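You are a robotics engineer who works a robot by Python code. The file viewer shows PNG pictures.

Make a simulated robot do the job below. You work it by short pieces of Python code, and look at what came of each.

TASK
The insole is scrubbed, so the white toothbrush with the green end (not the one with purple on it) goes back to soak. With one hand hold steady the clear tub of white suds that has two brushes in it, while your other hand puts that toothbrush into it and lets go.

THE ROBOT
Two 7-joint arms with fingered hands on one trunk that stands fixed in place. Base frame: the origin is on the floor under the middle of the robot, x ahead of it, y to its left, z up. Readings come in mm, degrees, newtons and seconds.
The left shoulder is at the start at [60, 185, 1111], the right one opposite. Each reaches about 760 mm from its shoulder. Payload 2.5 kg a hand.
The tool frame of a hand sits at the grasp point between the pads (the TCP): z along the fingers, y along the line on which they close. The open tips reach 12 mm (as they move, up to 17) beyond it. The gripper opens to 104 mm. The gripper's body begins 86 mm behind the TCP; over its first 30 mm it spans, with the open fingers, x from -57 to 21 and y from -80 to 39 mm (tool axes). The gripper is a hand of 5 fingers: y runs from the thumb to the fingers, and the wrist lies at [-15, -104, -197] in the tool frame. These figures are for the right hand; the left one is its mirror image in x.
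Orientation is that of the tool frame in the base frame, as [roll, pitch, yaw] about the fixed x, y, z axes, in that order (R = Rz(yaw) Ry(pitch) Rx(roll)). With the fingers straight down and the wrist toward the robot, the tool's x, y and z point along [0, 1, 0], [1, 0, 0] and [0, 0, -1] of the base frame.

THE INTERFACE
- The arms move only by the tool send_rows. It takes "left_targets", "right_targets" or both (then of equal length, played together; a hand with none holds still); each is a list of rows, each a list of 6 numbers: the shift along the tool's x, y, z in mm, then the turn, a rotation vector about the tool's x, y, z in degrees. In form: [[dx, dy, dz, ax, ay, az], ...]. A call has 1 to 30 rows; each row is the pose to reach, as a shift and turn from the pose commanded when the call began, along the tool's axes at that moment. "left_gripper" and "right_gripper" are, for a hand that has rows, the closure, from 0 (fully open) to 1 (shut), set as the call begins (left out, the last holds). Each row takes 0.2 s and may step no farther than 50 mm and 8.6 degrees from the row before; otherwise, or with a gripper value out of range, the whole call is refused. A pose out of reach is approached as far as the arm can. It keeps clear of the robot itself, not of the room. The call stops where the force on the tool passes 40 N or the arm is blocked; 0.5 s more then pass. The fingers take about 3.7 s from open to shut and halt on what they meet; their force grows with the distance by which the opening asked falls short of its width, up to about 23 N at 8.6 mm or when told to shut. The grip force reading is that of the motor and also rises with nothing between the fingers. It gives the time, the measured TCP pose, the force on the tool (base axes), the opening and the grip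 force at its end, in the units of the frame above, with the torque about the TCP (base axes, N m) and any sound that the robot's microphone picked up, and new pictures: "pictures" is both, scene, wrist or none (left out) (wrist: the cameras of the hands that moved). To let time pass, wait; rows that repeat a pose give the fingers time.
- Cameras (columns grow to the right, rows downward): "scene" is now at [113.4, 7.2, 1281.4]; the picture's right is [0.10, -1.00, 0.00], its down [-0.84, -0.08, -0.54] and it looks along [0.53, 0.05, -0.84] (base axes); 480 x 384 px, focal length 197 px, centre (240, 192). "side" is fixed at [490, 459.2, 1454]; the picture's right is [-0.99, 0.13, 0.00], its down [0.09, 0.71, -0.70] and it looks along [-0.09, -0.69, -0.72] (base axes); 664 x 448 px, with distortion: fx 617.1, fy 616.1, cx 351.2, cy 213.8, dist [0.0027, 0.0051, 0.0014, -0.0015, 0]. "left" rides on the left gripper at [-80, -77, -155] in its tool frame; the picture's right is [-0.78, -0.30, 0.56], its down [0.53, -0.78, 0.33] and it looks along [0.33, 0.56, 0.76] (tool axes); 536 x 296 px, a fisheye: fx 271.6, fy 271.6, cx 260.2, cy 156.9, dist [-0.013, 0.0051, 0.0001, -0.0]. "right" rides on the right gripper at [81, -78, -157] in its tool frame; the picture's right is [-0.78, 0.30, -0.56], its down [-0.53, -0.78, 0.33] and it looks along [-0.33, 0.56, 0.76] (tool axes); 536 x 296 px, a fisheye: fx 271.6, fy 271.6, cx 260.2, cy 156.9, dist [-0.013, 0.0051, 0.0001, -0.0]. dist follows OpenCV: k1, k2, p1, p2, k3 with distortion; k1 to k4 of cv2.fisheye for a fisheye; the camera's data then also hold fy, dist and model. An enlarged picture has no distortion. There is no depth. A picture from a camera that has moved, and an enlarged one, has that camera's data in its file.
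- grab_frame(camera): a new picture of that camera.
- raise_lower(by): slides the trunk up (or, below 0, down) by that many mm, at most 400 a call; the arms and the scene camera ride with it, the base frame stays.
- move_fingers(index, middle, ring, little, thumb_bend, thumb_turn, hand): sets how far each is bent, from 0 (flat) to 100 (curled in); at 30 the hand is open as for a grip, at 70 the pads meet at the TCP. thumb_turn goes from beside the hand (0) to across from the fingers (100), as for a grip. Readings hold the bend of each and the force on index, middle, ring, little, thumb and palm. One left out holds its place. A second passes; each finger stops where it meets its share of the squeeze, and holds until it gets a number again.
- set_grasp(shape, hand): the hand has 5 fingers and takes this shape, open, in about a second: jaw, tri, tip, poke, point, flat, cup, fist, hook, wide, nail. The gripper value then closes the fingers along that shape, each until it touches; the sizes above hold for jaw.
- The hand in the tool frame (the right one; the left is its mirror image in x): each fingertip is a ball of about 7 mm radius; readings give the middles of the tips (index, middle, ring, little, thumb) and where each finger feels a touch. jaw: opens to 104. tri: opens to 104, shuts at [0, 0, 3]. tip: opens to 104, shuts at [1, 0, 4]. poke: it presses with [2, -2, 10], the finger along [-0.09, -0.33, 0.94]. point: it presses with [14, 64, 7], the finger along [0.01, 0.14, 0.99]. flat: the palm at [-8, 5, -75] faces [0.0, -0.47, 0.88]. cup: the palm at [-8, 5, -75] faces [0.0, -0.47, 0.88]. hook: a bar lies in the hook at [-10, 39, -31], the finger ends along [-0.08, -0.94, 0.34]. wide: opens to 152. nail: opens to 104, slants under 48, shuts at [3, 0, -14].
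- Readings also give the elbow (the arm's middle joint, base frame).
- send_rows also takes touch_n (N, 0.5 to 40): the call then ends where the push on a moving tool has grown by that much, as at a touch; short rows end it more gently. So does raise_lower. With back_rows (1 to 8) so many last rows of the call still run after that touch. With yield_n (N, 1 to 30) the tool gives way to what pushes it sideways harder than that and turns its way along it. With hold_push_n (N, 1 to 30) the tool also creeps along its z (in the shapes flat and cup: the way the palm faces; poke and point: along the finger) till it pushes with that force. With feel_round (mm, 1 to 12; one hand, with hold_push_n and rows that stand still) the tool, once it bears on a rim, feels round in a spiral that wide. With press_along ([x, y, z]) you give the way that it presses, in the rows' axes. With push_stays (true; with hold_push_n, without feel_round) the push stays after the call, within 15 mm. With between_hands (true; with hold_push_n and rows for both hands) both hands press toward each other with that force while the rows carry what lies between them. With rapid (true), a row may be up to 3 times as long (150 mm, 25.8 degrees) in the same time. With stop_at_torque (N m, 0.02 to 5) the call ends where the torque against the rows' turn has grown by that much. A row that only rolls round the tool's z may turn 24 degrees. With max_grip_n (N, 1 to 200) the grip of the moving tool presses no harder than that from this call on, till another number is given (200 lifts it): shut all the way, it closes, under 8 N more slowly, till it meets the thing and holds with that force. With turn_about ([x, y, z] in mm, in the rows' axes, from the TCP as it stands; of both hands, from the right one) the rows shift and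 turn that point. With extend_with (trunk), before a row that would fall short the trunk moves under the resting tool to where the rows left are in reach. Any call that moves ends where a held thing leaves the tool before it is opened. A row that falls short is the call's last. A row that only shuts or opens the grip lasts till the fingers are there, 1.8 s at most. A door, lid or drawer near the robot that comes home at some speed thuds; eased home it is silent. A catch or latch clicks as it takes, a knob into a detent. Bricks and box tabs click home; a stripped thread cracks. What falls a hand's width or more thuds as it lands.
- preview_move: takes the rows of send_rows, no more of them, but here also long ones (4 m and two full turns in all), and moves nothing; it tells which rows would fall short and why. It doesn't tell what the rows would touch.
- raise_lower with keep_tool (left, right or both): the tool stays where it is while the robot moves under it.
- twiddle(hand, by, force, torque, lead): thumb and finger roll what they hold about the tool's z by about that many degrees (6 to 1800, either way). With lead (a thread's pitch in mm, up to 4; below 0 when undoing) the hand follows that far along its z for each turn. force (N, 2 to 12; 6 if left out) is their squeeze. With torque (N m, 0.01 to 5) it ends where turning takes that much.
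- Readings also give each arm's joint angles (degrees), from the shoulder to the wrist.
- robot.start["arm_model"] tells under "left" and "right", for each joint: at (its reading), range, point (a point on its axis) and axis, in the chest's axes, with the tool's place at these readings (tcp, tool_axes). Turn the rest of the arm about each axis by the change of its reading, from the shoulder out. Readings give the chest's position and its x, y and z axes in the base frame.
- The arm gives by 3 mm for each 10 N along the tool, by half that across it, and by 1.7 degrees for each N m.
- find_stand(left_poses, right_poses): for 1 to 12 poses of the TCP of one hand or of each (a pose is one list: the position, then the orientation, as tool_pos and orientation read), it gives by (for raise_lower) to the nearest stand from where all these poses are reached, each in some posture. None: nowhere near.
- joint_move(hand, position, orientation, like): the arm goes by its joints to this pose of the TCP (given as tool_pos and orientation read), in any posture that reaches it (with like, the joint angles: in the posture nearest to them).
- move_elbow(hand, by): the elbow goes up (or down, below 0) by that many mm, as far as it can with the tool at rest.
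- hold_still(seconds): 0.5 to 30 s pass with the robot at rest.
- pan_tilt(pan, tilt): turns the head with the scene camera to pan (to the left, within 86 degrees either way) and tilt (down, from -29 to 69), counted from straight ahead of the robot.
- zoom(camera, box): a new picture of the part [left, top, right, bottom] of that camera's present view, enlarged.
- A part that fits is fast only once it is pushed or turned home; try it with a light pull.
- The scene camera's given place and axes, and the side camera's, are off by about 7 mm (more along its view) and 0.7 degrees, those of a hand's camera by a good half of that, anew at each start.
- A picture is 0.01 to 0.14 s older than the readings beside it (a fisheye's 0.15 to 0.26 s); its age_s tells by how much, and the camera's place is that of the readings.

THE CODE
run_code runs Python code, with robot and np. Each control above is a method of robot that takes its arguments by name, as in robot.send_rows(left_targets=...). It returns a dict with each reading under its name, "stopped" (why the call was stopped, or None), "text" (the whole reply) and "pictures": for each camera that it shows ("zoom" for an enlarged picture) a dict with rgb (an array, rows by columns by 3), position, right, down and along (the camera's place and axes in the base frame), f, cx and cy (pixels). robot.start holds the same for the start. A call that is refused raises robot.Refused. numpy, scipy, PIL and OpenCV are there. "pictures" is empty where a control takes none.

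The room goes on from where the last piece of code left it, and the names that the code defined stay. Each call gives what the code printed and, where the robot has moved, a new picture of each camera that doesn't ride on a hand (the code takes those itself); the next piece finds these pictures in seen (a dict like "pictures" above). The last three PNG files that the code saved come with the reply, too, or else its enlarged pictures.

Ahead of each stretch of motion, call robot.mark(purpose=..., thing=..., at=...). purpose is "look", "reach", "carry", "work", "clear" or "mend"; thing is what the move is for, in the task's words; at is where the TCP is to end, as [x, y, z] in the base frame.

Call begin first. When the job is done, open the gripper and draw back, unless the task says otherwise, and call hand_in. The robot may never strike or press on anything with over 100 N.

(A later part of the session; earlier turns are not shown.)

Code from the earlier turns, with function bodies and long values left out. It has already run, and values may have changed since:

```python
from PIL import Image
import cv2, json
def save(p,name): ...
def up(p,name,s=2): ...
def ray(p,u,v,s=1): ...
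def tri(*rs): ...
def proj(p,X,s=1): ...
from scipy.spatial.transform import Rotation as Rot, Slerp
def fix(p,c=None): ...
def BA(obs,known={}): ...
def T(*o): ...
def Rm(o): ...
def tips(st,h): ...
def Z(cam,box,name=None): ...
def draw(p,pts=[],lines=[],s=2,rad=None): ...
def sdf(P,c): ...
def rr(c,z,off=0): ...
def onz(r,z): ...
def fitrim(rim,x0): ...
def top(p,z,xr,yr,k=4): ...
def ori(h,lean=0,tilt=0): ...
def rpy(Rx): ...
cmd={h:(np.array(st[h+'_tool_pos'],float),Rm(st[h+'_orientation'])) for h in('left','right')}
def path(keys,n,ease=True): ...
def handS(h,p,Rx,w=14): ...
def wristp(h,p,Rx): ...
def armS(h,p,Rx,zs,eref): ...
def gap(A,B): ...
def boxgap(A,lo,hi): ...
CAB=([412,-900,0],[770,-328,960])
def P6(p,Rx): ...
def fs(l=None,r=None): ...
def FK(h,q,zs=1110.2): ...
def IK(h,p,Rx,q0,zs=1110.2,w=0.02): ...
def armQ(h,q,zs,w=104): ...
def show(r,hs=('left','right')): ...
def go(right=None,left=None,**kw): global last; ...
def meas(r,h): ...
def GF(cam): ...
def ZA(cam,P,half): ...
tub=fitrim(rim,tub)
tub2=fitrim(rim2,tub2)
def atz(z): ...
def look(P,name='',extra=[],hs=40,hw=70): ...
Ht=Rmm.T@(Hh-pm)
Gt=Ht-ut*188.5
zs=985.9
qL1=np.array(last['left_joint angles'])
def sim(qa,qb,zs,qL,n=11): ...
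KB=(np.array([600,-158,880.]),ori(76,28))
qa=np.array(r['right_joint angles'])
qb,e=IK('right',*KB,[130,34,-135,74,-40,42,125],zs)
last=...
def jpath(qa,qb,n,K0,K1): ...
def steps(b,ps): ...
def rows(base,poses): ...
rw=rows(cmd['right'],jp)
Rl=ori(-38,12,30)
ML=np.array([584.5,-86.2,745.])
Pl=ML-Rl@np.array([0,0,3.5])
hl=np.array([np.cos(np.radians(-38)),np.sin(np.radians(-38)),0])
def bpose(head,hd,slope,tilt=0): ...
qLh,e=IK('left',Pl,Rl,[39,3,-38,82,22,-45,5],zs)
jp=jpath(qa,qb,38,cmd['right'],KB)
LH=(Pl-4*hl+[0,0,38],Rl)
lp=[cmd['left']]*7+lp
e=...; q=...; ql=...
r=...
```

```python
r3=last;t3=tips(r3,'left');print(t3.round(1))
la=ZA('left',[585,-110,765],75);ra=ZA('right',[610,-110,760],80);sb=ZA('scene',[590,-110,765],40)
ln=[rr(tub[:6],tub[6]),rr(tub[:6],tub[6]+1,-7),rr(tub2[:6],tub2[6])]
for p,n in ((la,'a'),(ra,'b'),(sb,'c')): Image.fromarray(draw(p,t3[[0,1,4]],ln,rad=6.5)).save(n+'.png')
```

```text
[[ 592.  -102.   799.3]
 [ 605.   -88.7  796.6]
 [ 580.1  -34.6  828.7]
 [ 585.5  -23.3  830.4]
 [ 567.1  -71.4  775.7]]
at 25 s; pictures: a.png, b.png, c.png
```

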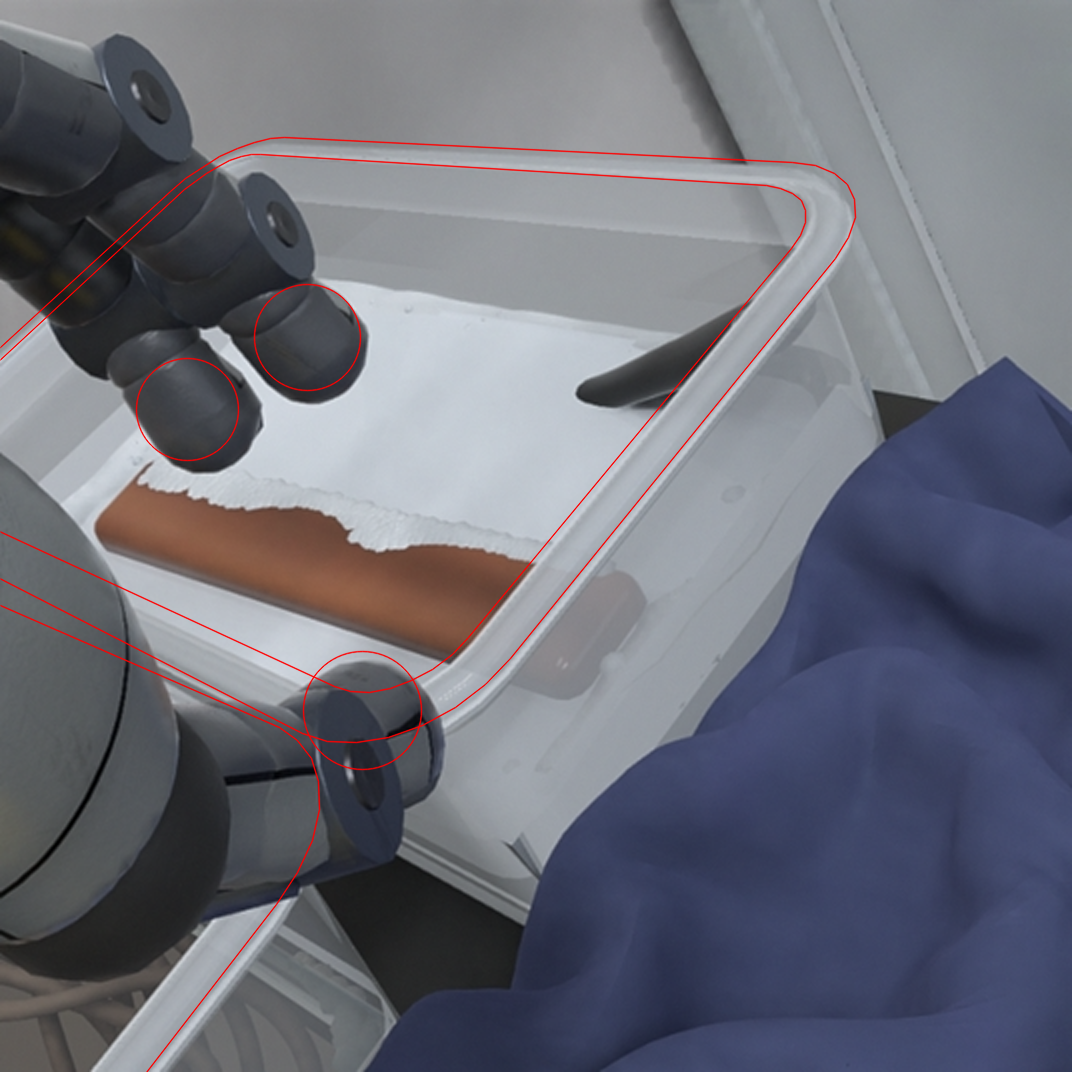

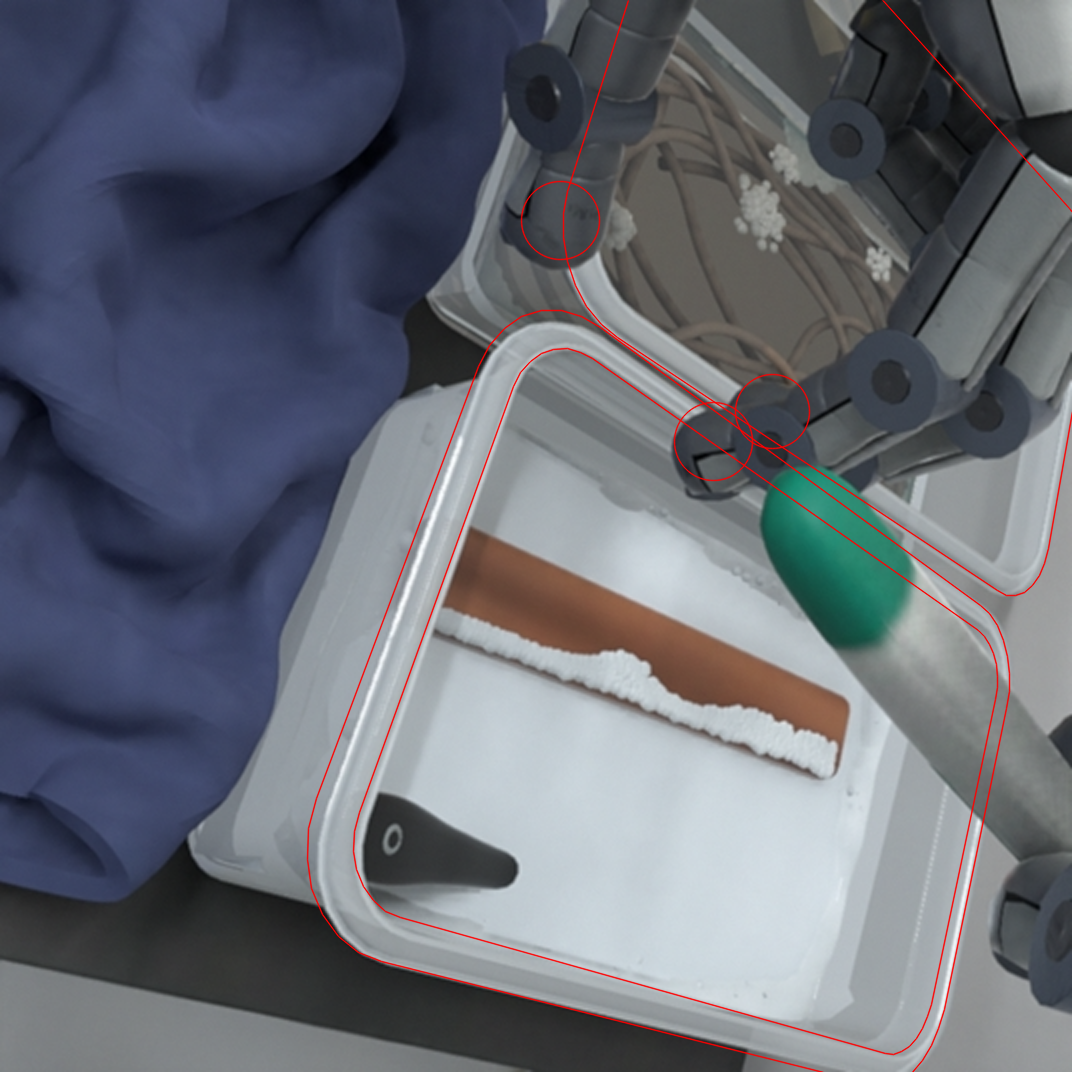

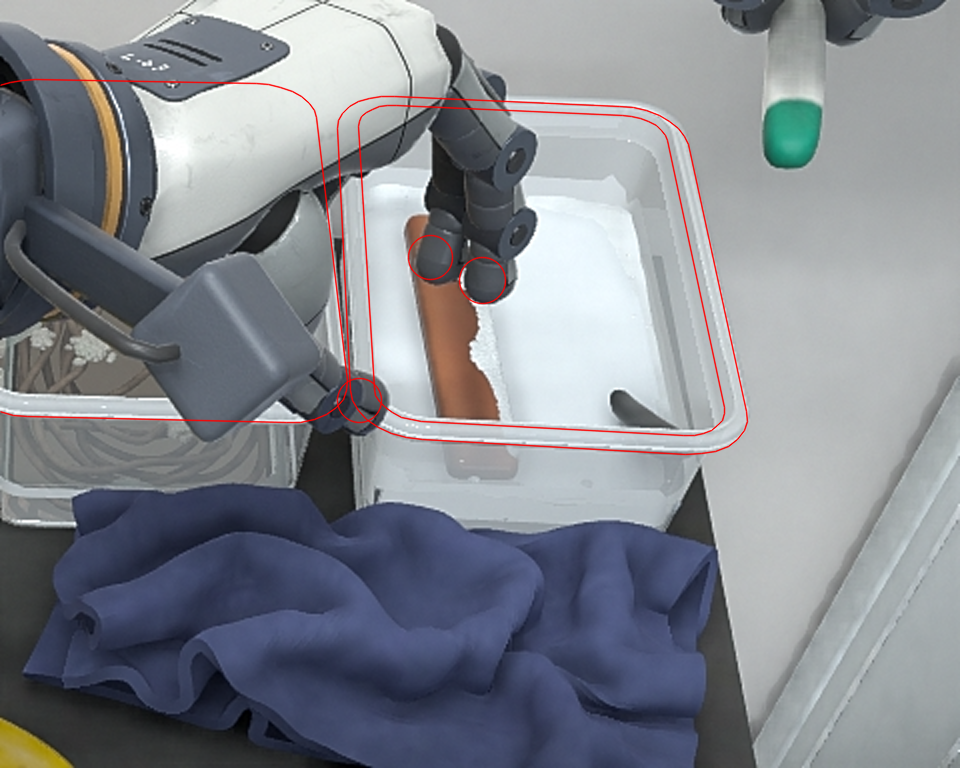

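```python
offL=cmd['left'][0]-meas(last,'left')[0]
TG=np.array([583.9,-85.3,746.5])
robot.mark(purpose='reach',thing='the clear tub of white suds with two brushes',at=list(map(float,TG)))
ps=[(np.array([583.2,-83.8,785])+offL,Rl)]+[(np.r_[TG[:2],z]+offL,Rl) for z in (780,775,770,765,760,755,750,746.5)]
r=go(left=ps,touch_n=2.0);show(r,['left']);print(tips(r,'left').round(1))
def look2(P,hl_=75,hr=80,hs=40,ln=[]):
    global la,ra,sb
    la=ZA('left',P,hl_);ra=ZA('right',P,hr);sb=ZA('scene',P,hs)
    for p,n in ((la,'a'),(ra,'b'),(sb,'c')): Image.fromarray(draw(p,[],ln)).save(n+'.png')
if not r['stopped']:
    robot.mark(purpose='work',thing='hold steady the clear tub of white suds',at=list(map(float,TG)))
    r=go(left=[cmd['left']]*2,left_gripper=1.0,max_grip_n=5);show(r);print(tips(r,'left').round(1))
look2([590,-110,750],ln=ln[:1])
```

```text
stopped None t 27.5 chest [0.2, -0.5, 984.3]
left {'tool_pos': [586.0, -86.8, 744.7], 'orientation': [149.1, 10.1, 46.0], 'wrist_force': [0.7, 0.3, -0.4], 'torque': [-0.01, 0.02, 0.0], 'width': 31.4, 'grip_force': 0.0, 'shape': 'tri', 'bend': [57.0, 58.0, 95.0, 96.0, 57.0, 100.0], 'finger forces': [0.1, 0.0, 0.1, 0.0, 0.0, 0.0], 'fingertips': [[-9.4, 22.3, 3.8], [9.4, 22.8, 3.4], [25.2, -6.7, -55.4], [36.6, -8.1, -60.7], [-0.6, -22.8, 2.9]], 'joint angles': [45.8, 10.2, -42.8, 74.4, 52.3, -37.0, -5.6], 'elbow': [263.0, 218.7, 807.2]}
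["left joints allow a turn about the tool's z of: [50.0, -50.0]"]
[[ 595.7 -107.1  754.4]
 [ 608.8  -93.8  751.7]
 [ 584.   -39.6  783.7]
 [ 589.4  -28.4  785.5]
 [ 570.9  -76.5  730.8]]
stopped None t 29.2 chest [0.2, -0.5, 984.3]
left {'tool_pos': [586.2, -86.7, 745.2], 'orientation': [149.2, 10.3, 46.1], 'wrist_force': [1.2, -0.7, 1.6], 'mean force': [0.61, -0.47, 0.39], 'torque': [-0.05, 0.09, 0.06], 'width': 5.9, 'grip_force': 5.2, 'shape': 'tri', 'bend': [65.0, 68.0, 98.0, 99.0, 66.0, 100.0], 'finger forces': [6.4, 2.9, 0.1, 0.0, 6.1, 0.0], 'fingertips': [[-8.7, 11.6, 5.1], [9.1, 8.8, 4.8], [24.8, -7.2, -59.6], [36.3, -8.2, -65.9], [-0.4, -14.0, 2.6]], 'touch': [[-11.8, 7.4, 4.2], [11.9, 6.1, 2.2], None, None, [3.0, -9.4, 4.4]], 'joint angles': [45.8, 10.1, -42.7, 74.4, 52.1, -37.1, -5.3], 'elbow': [263.8, 220.2, 808.3]}
right {'tool_pos': [600.0, -158.1, 878.0], 'orientation': [179.9, 28.0, 166.0], 'wrist_force': [0.1, -1.5, 0.8], 'mean force': [-0.17, 0.01, 0.13], 'torque': [0.02, -0.01, 0.01], 'width': 1.9, 'grip_force': 10.0, 'shape': 'tip', 'bend': [66.0, 100.0, 100.0, 100.0, 67.0, 100.0], 'finger forces': [11.2, 0.0, 0.1, 0.0, 11.2, 0.0], 'fingertips': [[1.1, 8.5, 5.7], [-9.1, -1.1, -57.3], [-24.1, -5.9, -65.5], [-36.9, -4.8, -71.2], [-0.1, -13.1, 3.2]], 'touch': [[1.2, 4.2, 5.2], None, None, None, [0.1, -7.5, 3.4]], 'joint angles': [100.8, 43.3, -91.9, 73.8, -72.2, 53.6, 122.0], 'elbow': [267.8, -356.8, 1024.6]}
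["left joints allow a turn about the tool's z of: [50.0, -50.0]"]
[[ 589.5 -101.4  748.3]
 [ 599.7  -87.1  743.9]
 [ 582.6  -37.5  787.5]
 [ 588.1  -25.9  790.3]
 [ 577.1  -80.8  736. ]]
at 29 s; pictures: scene, side, a.png, b.png, c.png
```

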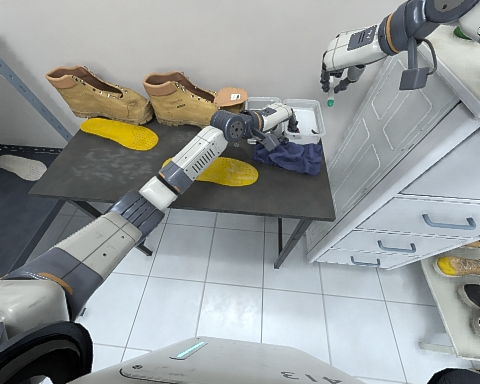

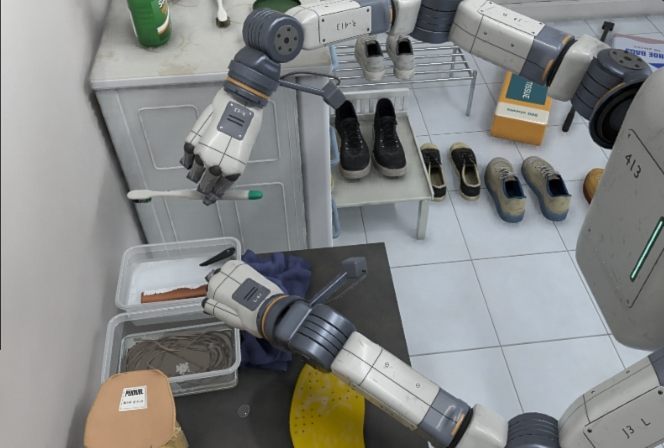

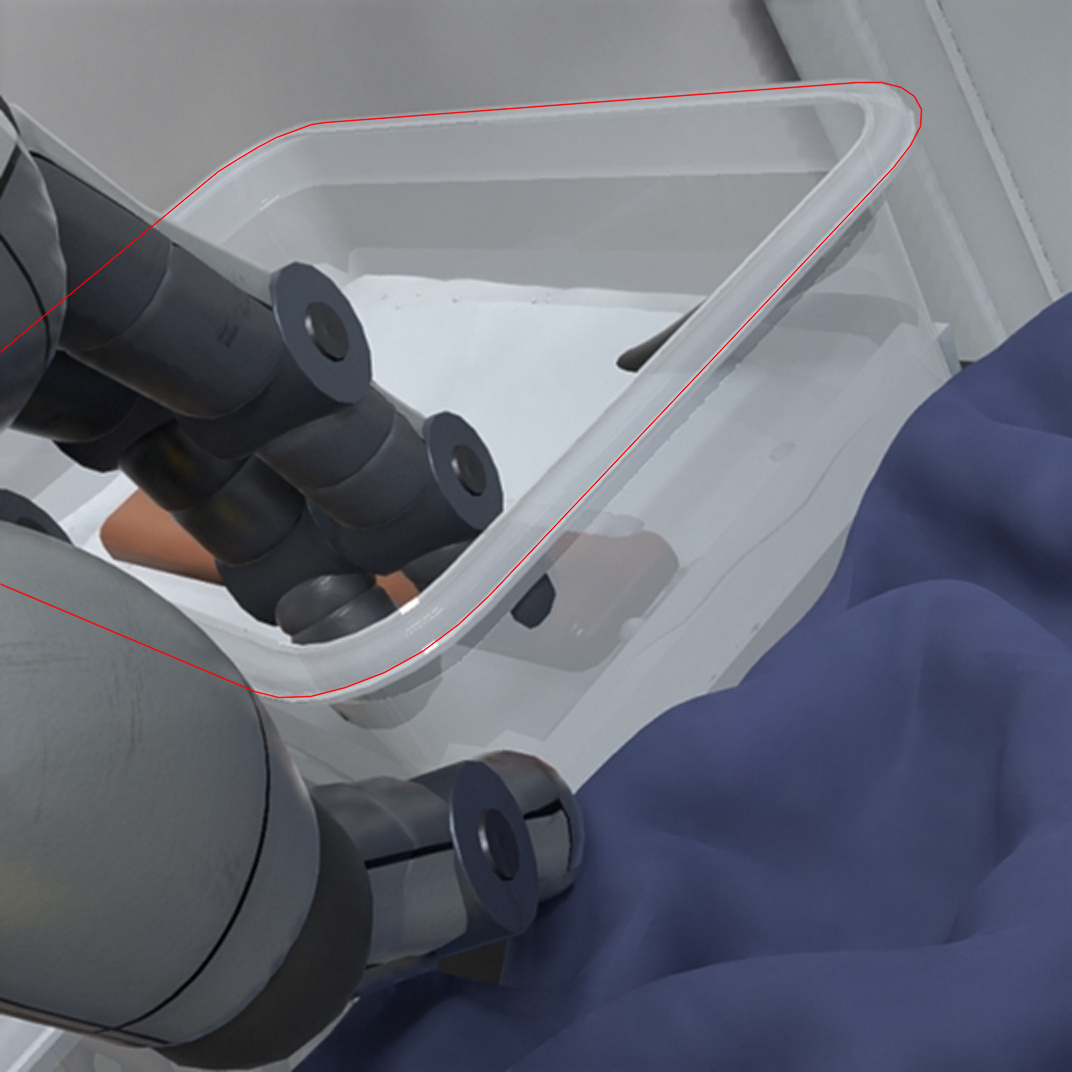

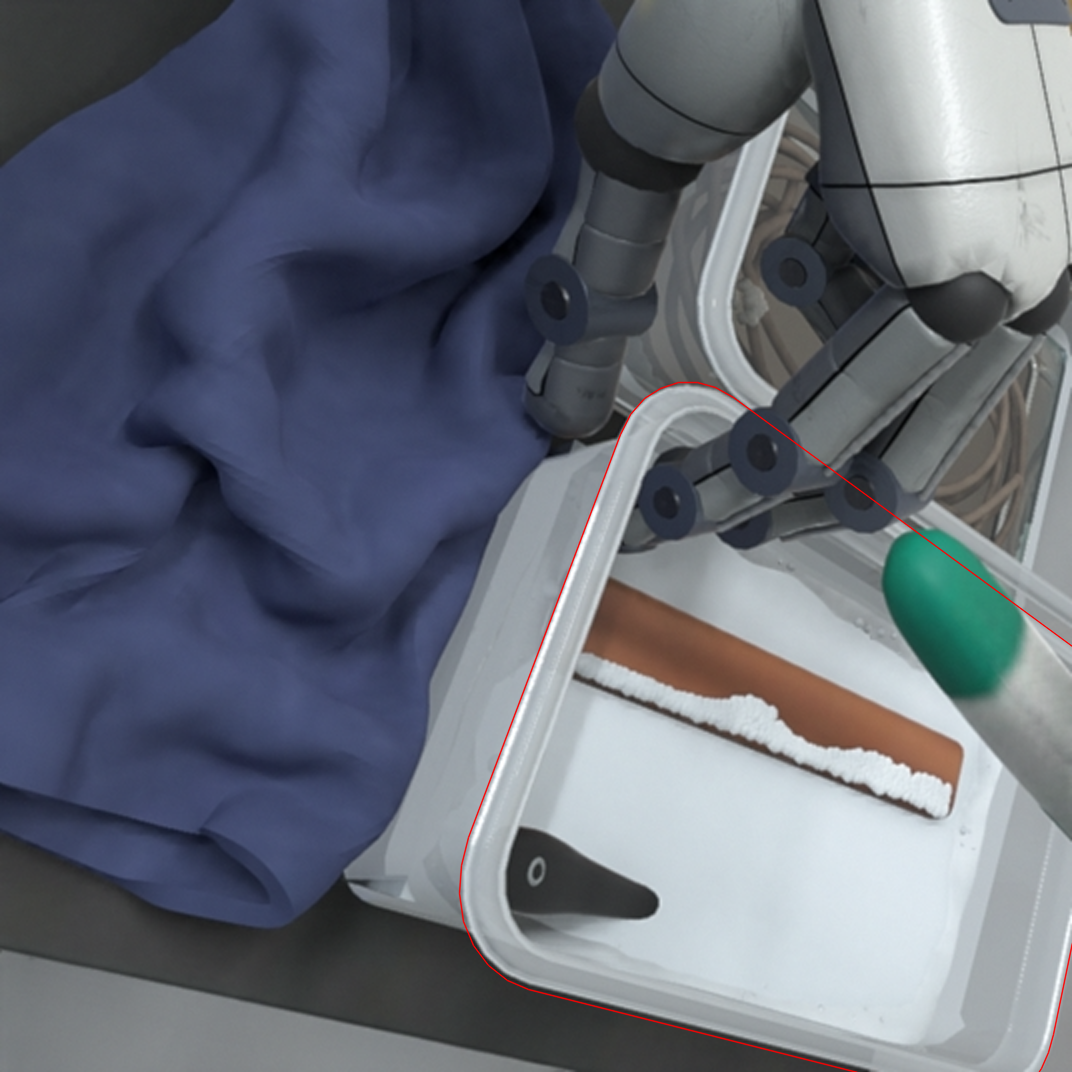

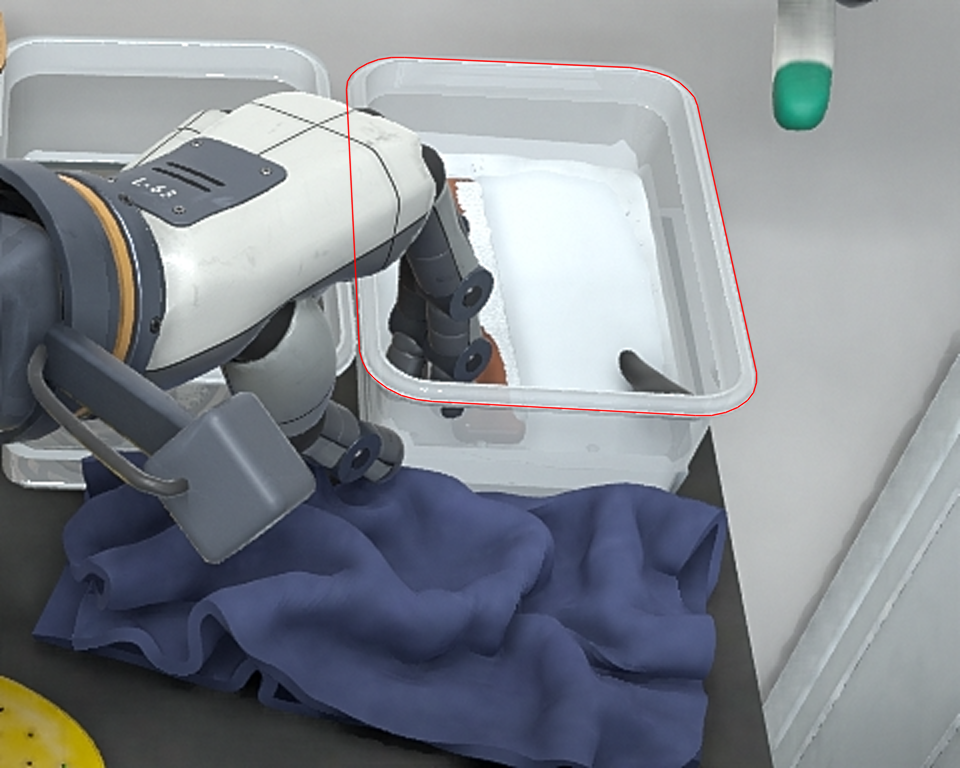

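```python
print('L PIP',T((la,325,331,2),(ra,762,452,2),(sb,472,295,2)),'L DIP',T((la,468,468,2),(ra,667,500,2),(sb,475,359,2)))
print('btip',T((la,617,362,2),(ra,659,903,2),(sb,626,351,2)))
pm,Rmm=meas(last,'right');S_=handS('right',pm,Rmm,8)
d6=ZA('side',pm+[10,-10,20],90);s6=ZA('scene',pm+[-20,-10,20],40)
def drawS(p,S_,ln=[]):
    im=draw(p,[],ln);q=fix(p)
    for P in S_:
        u=proj(q,P[:3],2)[0];cv2.circle(im,(int(u[0]),int(u[1])),abs(int(P[3]*2*p['f']/((P[:3]-q['position'])@q['along']))),(0,255,0),1,cv2.LINE_AA)
    return im
bl=[[pm+Rmm@Gt,pm+Rmm@Ht]]
Image.fromarray(drawS(d6,S_[:10],bl)).save('a.png');Image.fromarray(drawS(s6,S_[:10],bl)).save('b.png')
d7=Z('side',[180,0,480,200]);Image.fromarray(drawS(d7,armQ('right',np.array(last['right_joint angles']),984.3)[17:])).save('c.png')
```

```text
L PIP (array([580.5, -97.2, 789.7]), [0.6, 0.3, 0.8]) L DIP (array([ 582.5, -103.6,  765.8]), [0.8, 0.3, 1.0])
btip (array([ 642.4, -165.2,  724.9]), [0.5, 0.6, 1.0])
at 29 s; pictures: a.png, b.png, c.png
```

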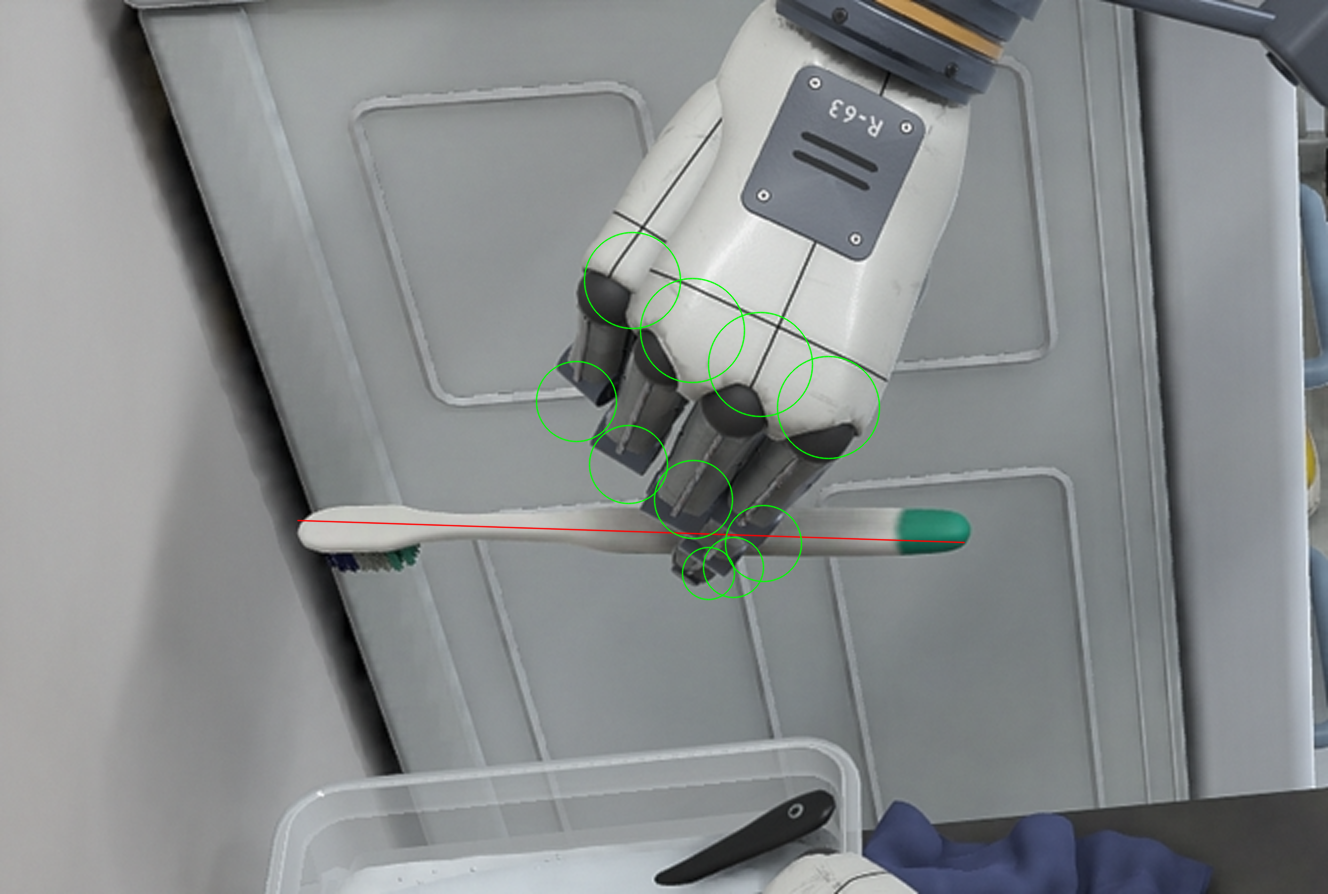

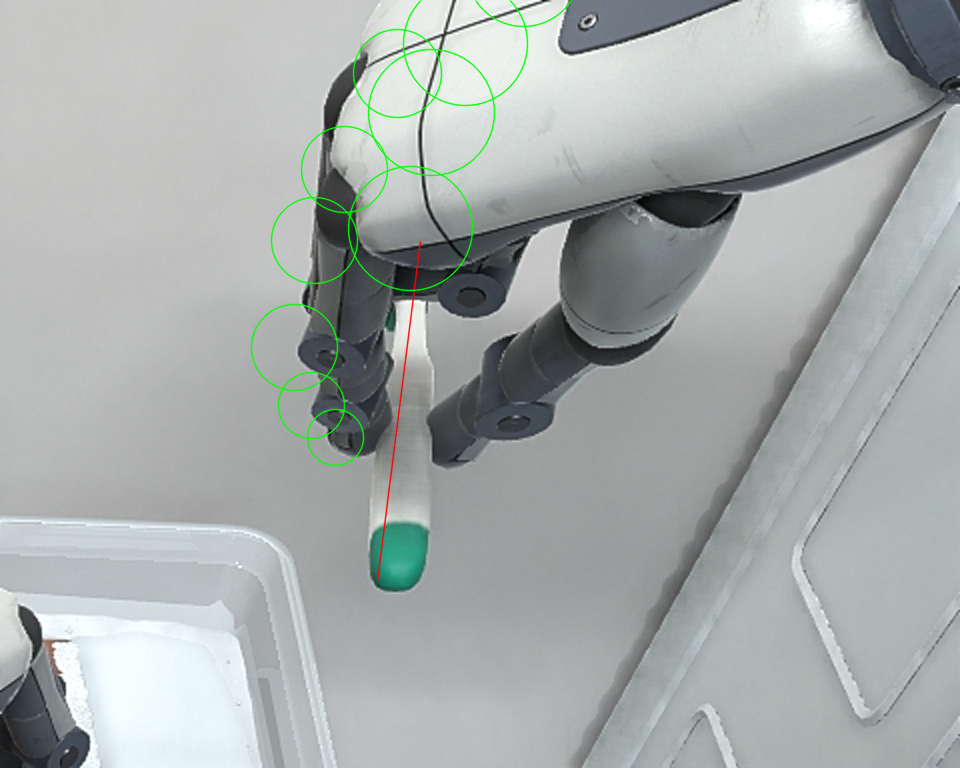

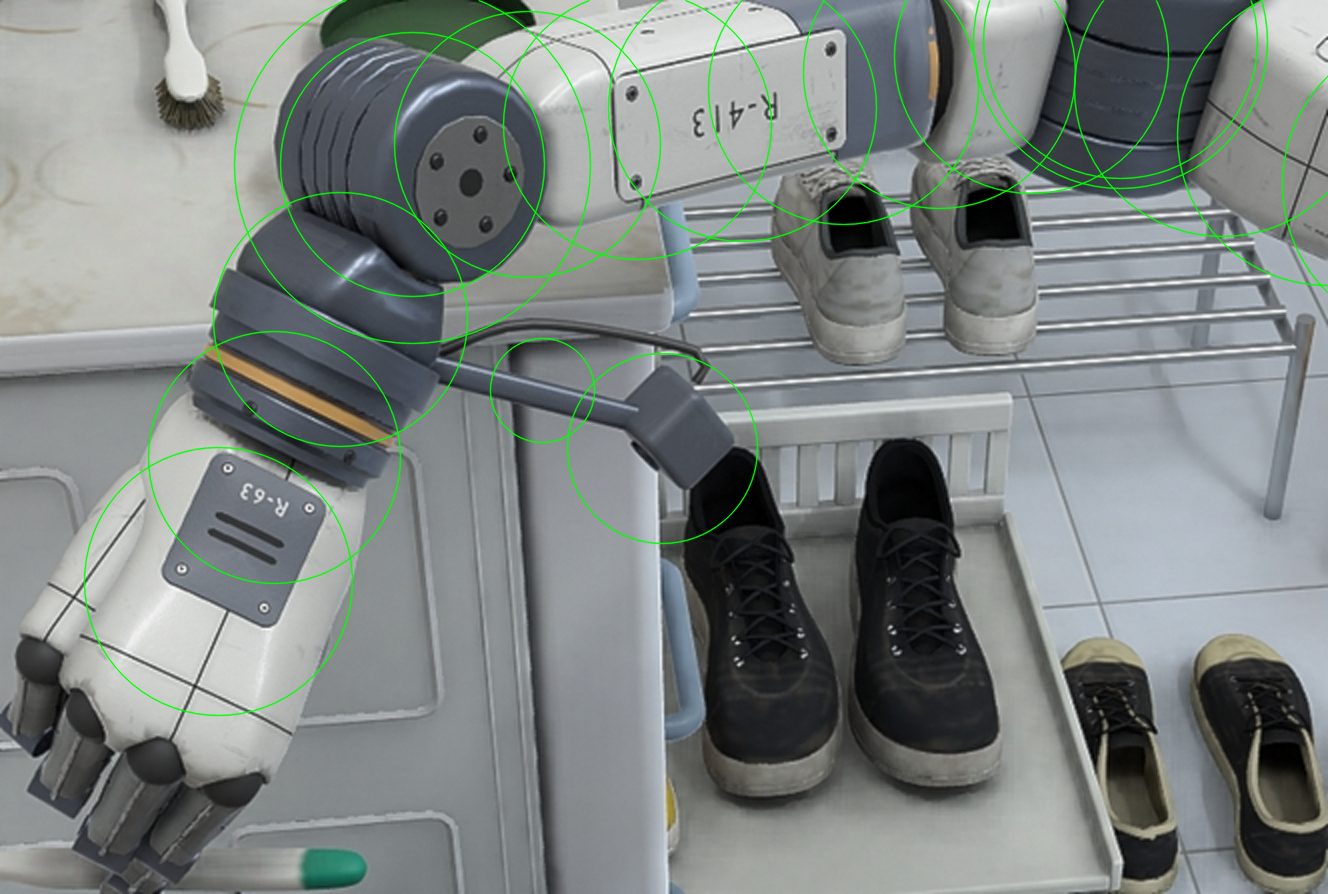

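```python
l6=ZA('left',pm+Rmm@Ht,30);Image.fromarray(draw(l6,[pm+Rmm@Ht])).save('a.png')
Gm,e=T((d6,970,530,2),(s6,398,567,2),(ra,915,560,2));print(Gm,e,Rmm.T@(Gm-pm))
r6=ZA('right',pm+Rmm@Ht,30);Image.fromarray(draw(r6,[pm+Rmm@Ht])).save('b.png')
```

```text
[ 531.4 -147.3  881.1] [1.4, 1.1, 0.7] [ 59.62257612  -6.05518089 -35.22347515]
at 29 s; pictures: a.png, b.png
```

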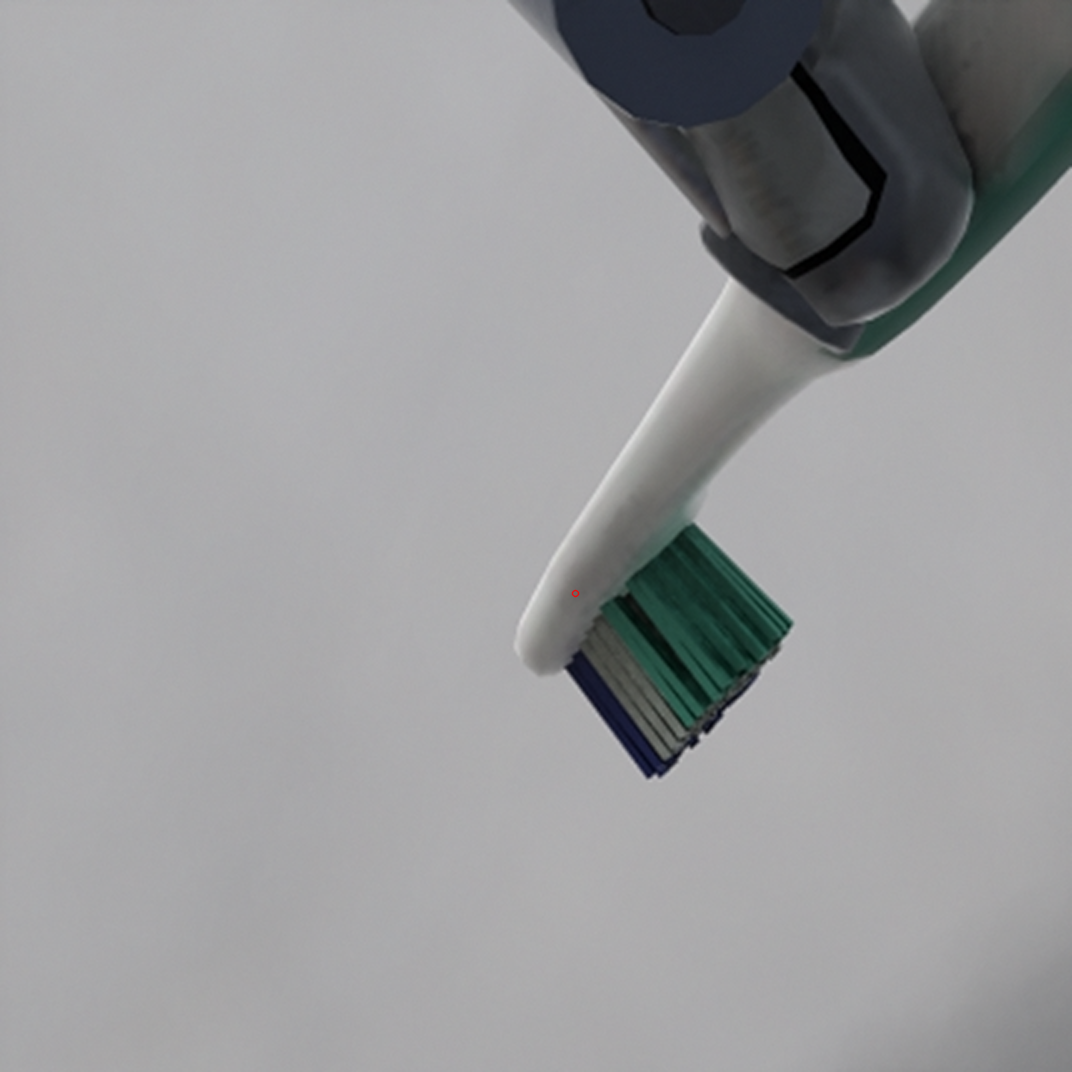

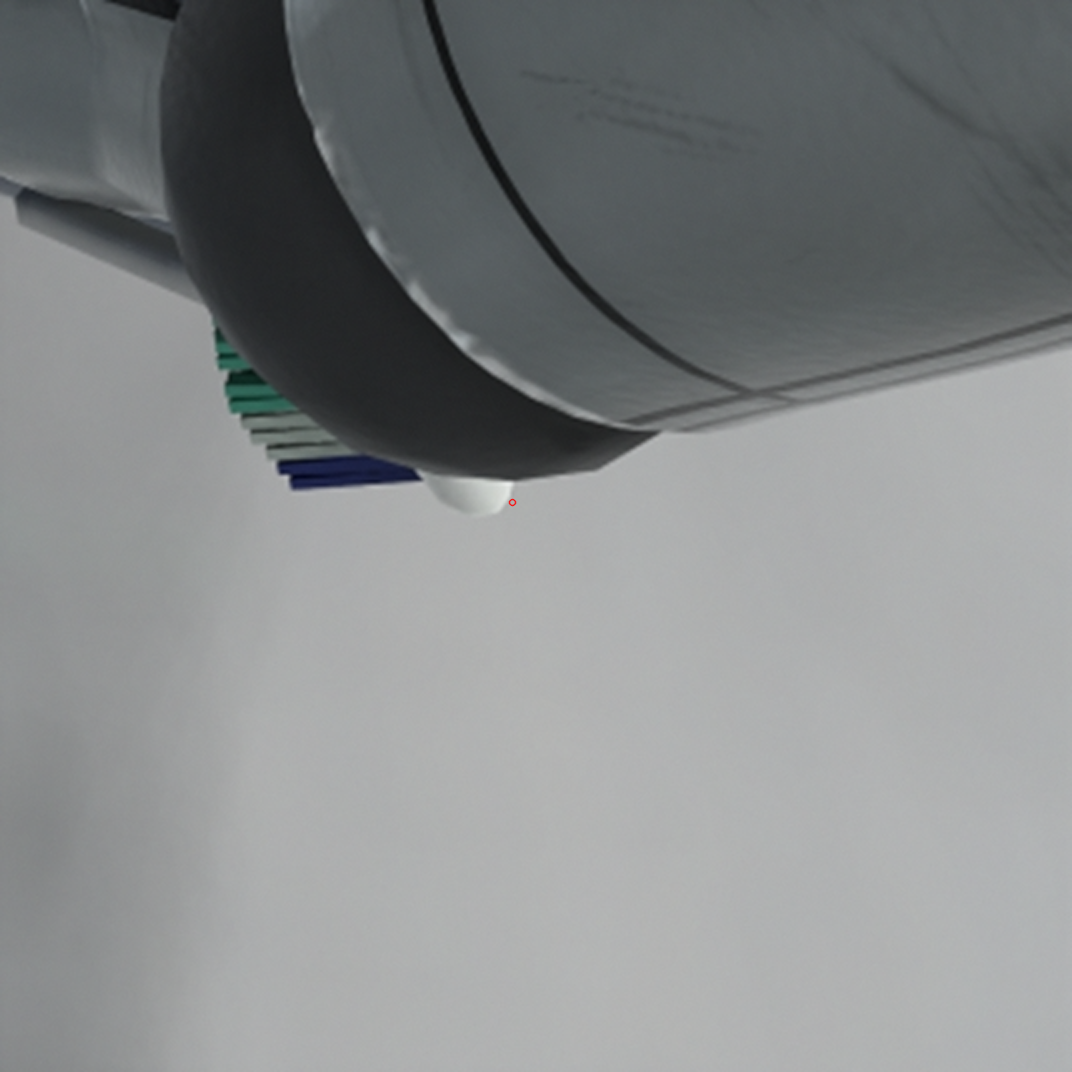

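```python
Hm,e=T((l6,550,625,2),(r6,480,502,2),(d6,298,530,2));print(Hm,e)
Ht=Rmm.T@(Hm-pm);Gt=Rmm.T@(Gm-pm);ut=(Ht-Gt)/np.linalg.norm(Ht-Gt);print(Ht,Gt,np.linalg.norm(Ht-Gt))
a0=np.degrees(np.arctan2(ut[2],-ut[0]));y0=np.degrees(np.arcsin(ut[1]));print(a0,y0)
def bpose(head,hd,slope,tilt=0):
    Rx=ori(hd+90-y0,a0-slope,tilt);return np.array(head,float)-Rx@Ht,Rx
def atx(K,x):
    g=K[0]+K[1]@Gt;h=K[0]+K[1]@Ht;return (g+(h-g)*(x-g[0])/(h[0]-g[0])).round(1)
zs=984.3;qn=np.array(last['right_joint angles']);qLh=np.array(last['left_joint angles'])
K1=bpose((730,-163,748),-6,15,-2);K2=bpose((731,-163,720),-6,16.5,-2);K3=bpose((731,-163,739),-6,9.5,-2)
dp=path([cmd['right'],bpose((727,-168,800),-8,11,-2),K1],10)
q=qn.copy()
for K in dp+[K2,K3]:
    q,e=IK('right',*K,q,zs);A=armQ('right',q,zs,10)
    print(K[0].round(),(K[0]+K[1]@Ht).round(),atx(K,582),q.round(),round(e,1),'gap',gap(A,armQ('left',qLh,zs,10)),'cab',boxgap(A,*CAB))
print(robot.preview_move(right_targets=rows(cmd['right'],dp+[K2,K3]))['text'])
```

```text
[ 716.4 -185.5  864.5] [1.9, 1.7, 0.7]
[-99.23713335   1.454825    68.05765826] [ 59.62257612  -6.05518089 -35.22347515] 189.6306937180793
33.02952690853309 2.2696969170694845
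[ 602. -156.  874.] [ 718. -183.  859.] [ 582.  -155.8  873. ] [100.  42. -92.  72. -72.  54. 121.] 0.0 gap (74, 1, 3) cab 50
[ 604. -154.  866.] [ 720. -180.  849.] [ 582.  -153.3  865.4] [ 99.  41. -92.  71. -71.  55. 120.] 0.0 gap (67, 1, 3) cab 45
[ 606. -152.  856.] [ 722. -176.  837.] [ 582.  -150.8  856.1] [ 98.  40. -92.  68. -70.  55. 118.] 0.0 gap (59, 0, 2) cab 39
[ 608. -149.  844.] [ 724. -172.  822.] [ 582.  -148.5  845.4] [ 97.  38. -91.  65. -69.  56. 116.] 0.0 gap (50, 0, 2) cab 33
[ 610. -148.  832.] [ 726. -169.  807.] [ 582.  -147.   834.1] [ 95.  36. -91.  62. -68.  57. 113.] 0.0 gap (40, 1, 2) cab 28
[ 612. -147.  819.] [ 728. -167.  792.] [ 582.  -146.5  822.6] [ 94.  35. -91.  59. -67.  58. 111.] 0.0 gap (31, 1, 2) cab 22
[ 614. -147.  807.] [ 729. -166.  778.] [ 582.  -146.2  811.6] [ 92.  33. -91.  56. -66.  59. 109.] 0.0 gap (23, 1, 2) cab 18
[ 615. -147.  797.] [ 729. -164.  766.] [ 582.  -146.1  801.9] [ 91.  32. -90.  53. -65.  59. 107.] 0.0 gap (19, 1, 2) cab 16
[ 615. -147.  788.] [ 730. -164.  755.] [ 582.  -146.2  793.9] [ 90.  31. -90.  51. -64.  60. 105.] 0.0 gap (13, 2, 2) cab 15
[ 616. -147.  782.] [ 730. -163.  748.] [ 582.  -146.3  788.1] [ 89.  30. -90.  49. -63.  60. 104.] 0.0 gap (9, 2, 2) cab 15
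[ 618. -147.  757.] [ 731. -163.  720.] [ 582.  -146.   764.6] [ 86.  28. -89.  44. -62.  61. 101.] 0.0 gap (3, 2, 2) cab 17
[ 614. -147.  762.] [ 731. -163.  739.] [ 582.  -146.5  764.3] [ 87.  35. -91.  60. -68.  51. 106.] 0.0 gap (-1, 2, 2) cab 3
every row is in reach
right fingertips at the last pose, as now bent (base frame): [[616.0, -139.0, 755.0], [600.0, -144.0, 818.0], [611.0, -149.0, 831.0], [620.0, -149.0, 841.0], [614.0, -160.0, 758.0]]
at 29 s; pictures: scene, side
```

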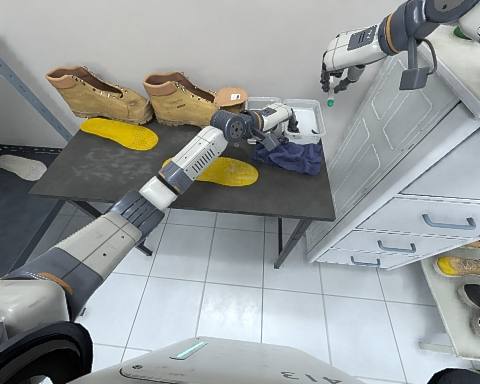

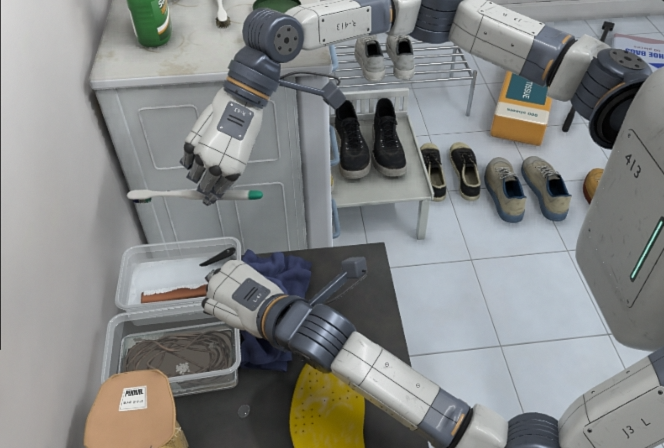

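```python
robot.mark(purpose='carry',thing='the white toothbrush with the green end',at=list(map(float,K2[0])))
r=go(right=dp);show(r)
def look3():
    global la,sb,dd
    pm,Rmm=meas(last,'right');bl=[[pm+Rmm@Gt,pm+Rmm@Ht]];print('head',bl[0][1].round(1),'at rim',atx((pm,Rmm),582))
    la=ZA('left',[620,-150,760],70);sb=ZA('scene',[610,-140,770],40);dd=Z('side',[105,195,285,320])
    for p,n in ((la,'a'),(dd,'b'),(sb,'c')): Image.fromarray(draw(p,bl[0])).save(n+'.png')
look3()
```

```text
stopped None t 31.7 chest [0.2, -0.5, 984.3]
left {'tool_pos': [586.1, -86.7, 745.2], 'orientation': [149.2, 10.2, 46.1], 'wrist_force': [0.2, -0.5, 1.5], 'torque': [-0.02, 0.07, 0.08], 'width': 6.0, 'grip_force': 4.7, 'shape': 'tri', 'bend': [66.0, 68.0, 100.0, 100.0, 66.0, 100.0], 'finger forces': [6.4, 2.8, 0.0, 0.0, 6.3, 0.1], 'fingertips': [[-8.7, 11.6, 5.1], [9.1, 8.8, 4.8], [24.7, -5.7, -63.8], [37.1, -5.6, -69.5], [-0.4, -14.0, 2.6]], 'touch': [[-12.6, 7.3, 3.4], [12.6, 5.6, 1.7], None, None, [3.4, -9.9, 3.4]], 'joint angles': [45.8, 10.1, -42.7, 74.4, 52.0, -37.2, -5.3], 'elbow': [263.0, 217.1, 808.5]}
right {'tool_pos': [614.6, -146.4, 780.8], 'orientation': [-177.8, 18.1, 172.3], 'wrist_force': [-0.1, -0.1, -0.2], 'torque': [0.01, 0.01, 0.01], 'width': 1.9, 'grip_force': 9.9, 'shape': 'tip', 'bend': [66.0, 100.0, 100.0, 100.0, 67.0, 100.0], 'finger forces': [11.1, 0.0, 0.0, 0.0, 11.2, 0.1], 'fingertips': [[1.1, 8.5, 5.7], [-9.1, -1.1, -57.3], [-24.1, -5.9, -65.5], [-36.9, -4.8, -71.2], [-0.1, -13.1, 3.2]], 'touch': [[0.9, 3.7, 4.9], None, None, None, [0.2, -8.3, 3.3]], 'joint angles': [88.8, 30.6, -89.7, 50.5, -64.0, 59.8, 104.4], 'elbow': [301.6, -306.9, 982.0]}
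["right joints allow a turn about the tool's z of: [30.0, -10.0]"]
head [ 728.9 -163.   746.9] at rim [ 582.  -146.   786.5]
at 32 s; pictures: scene, side, a.png, b.png, c.png
```

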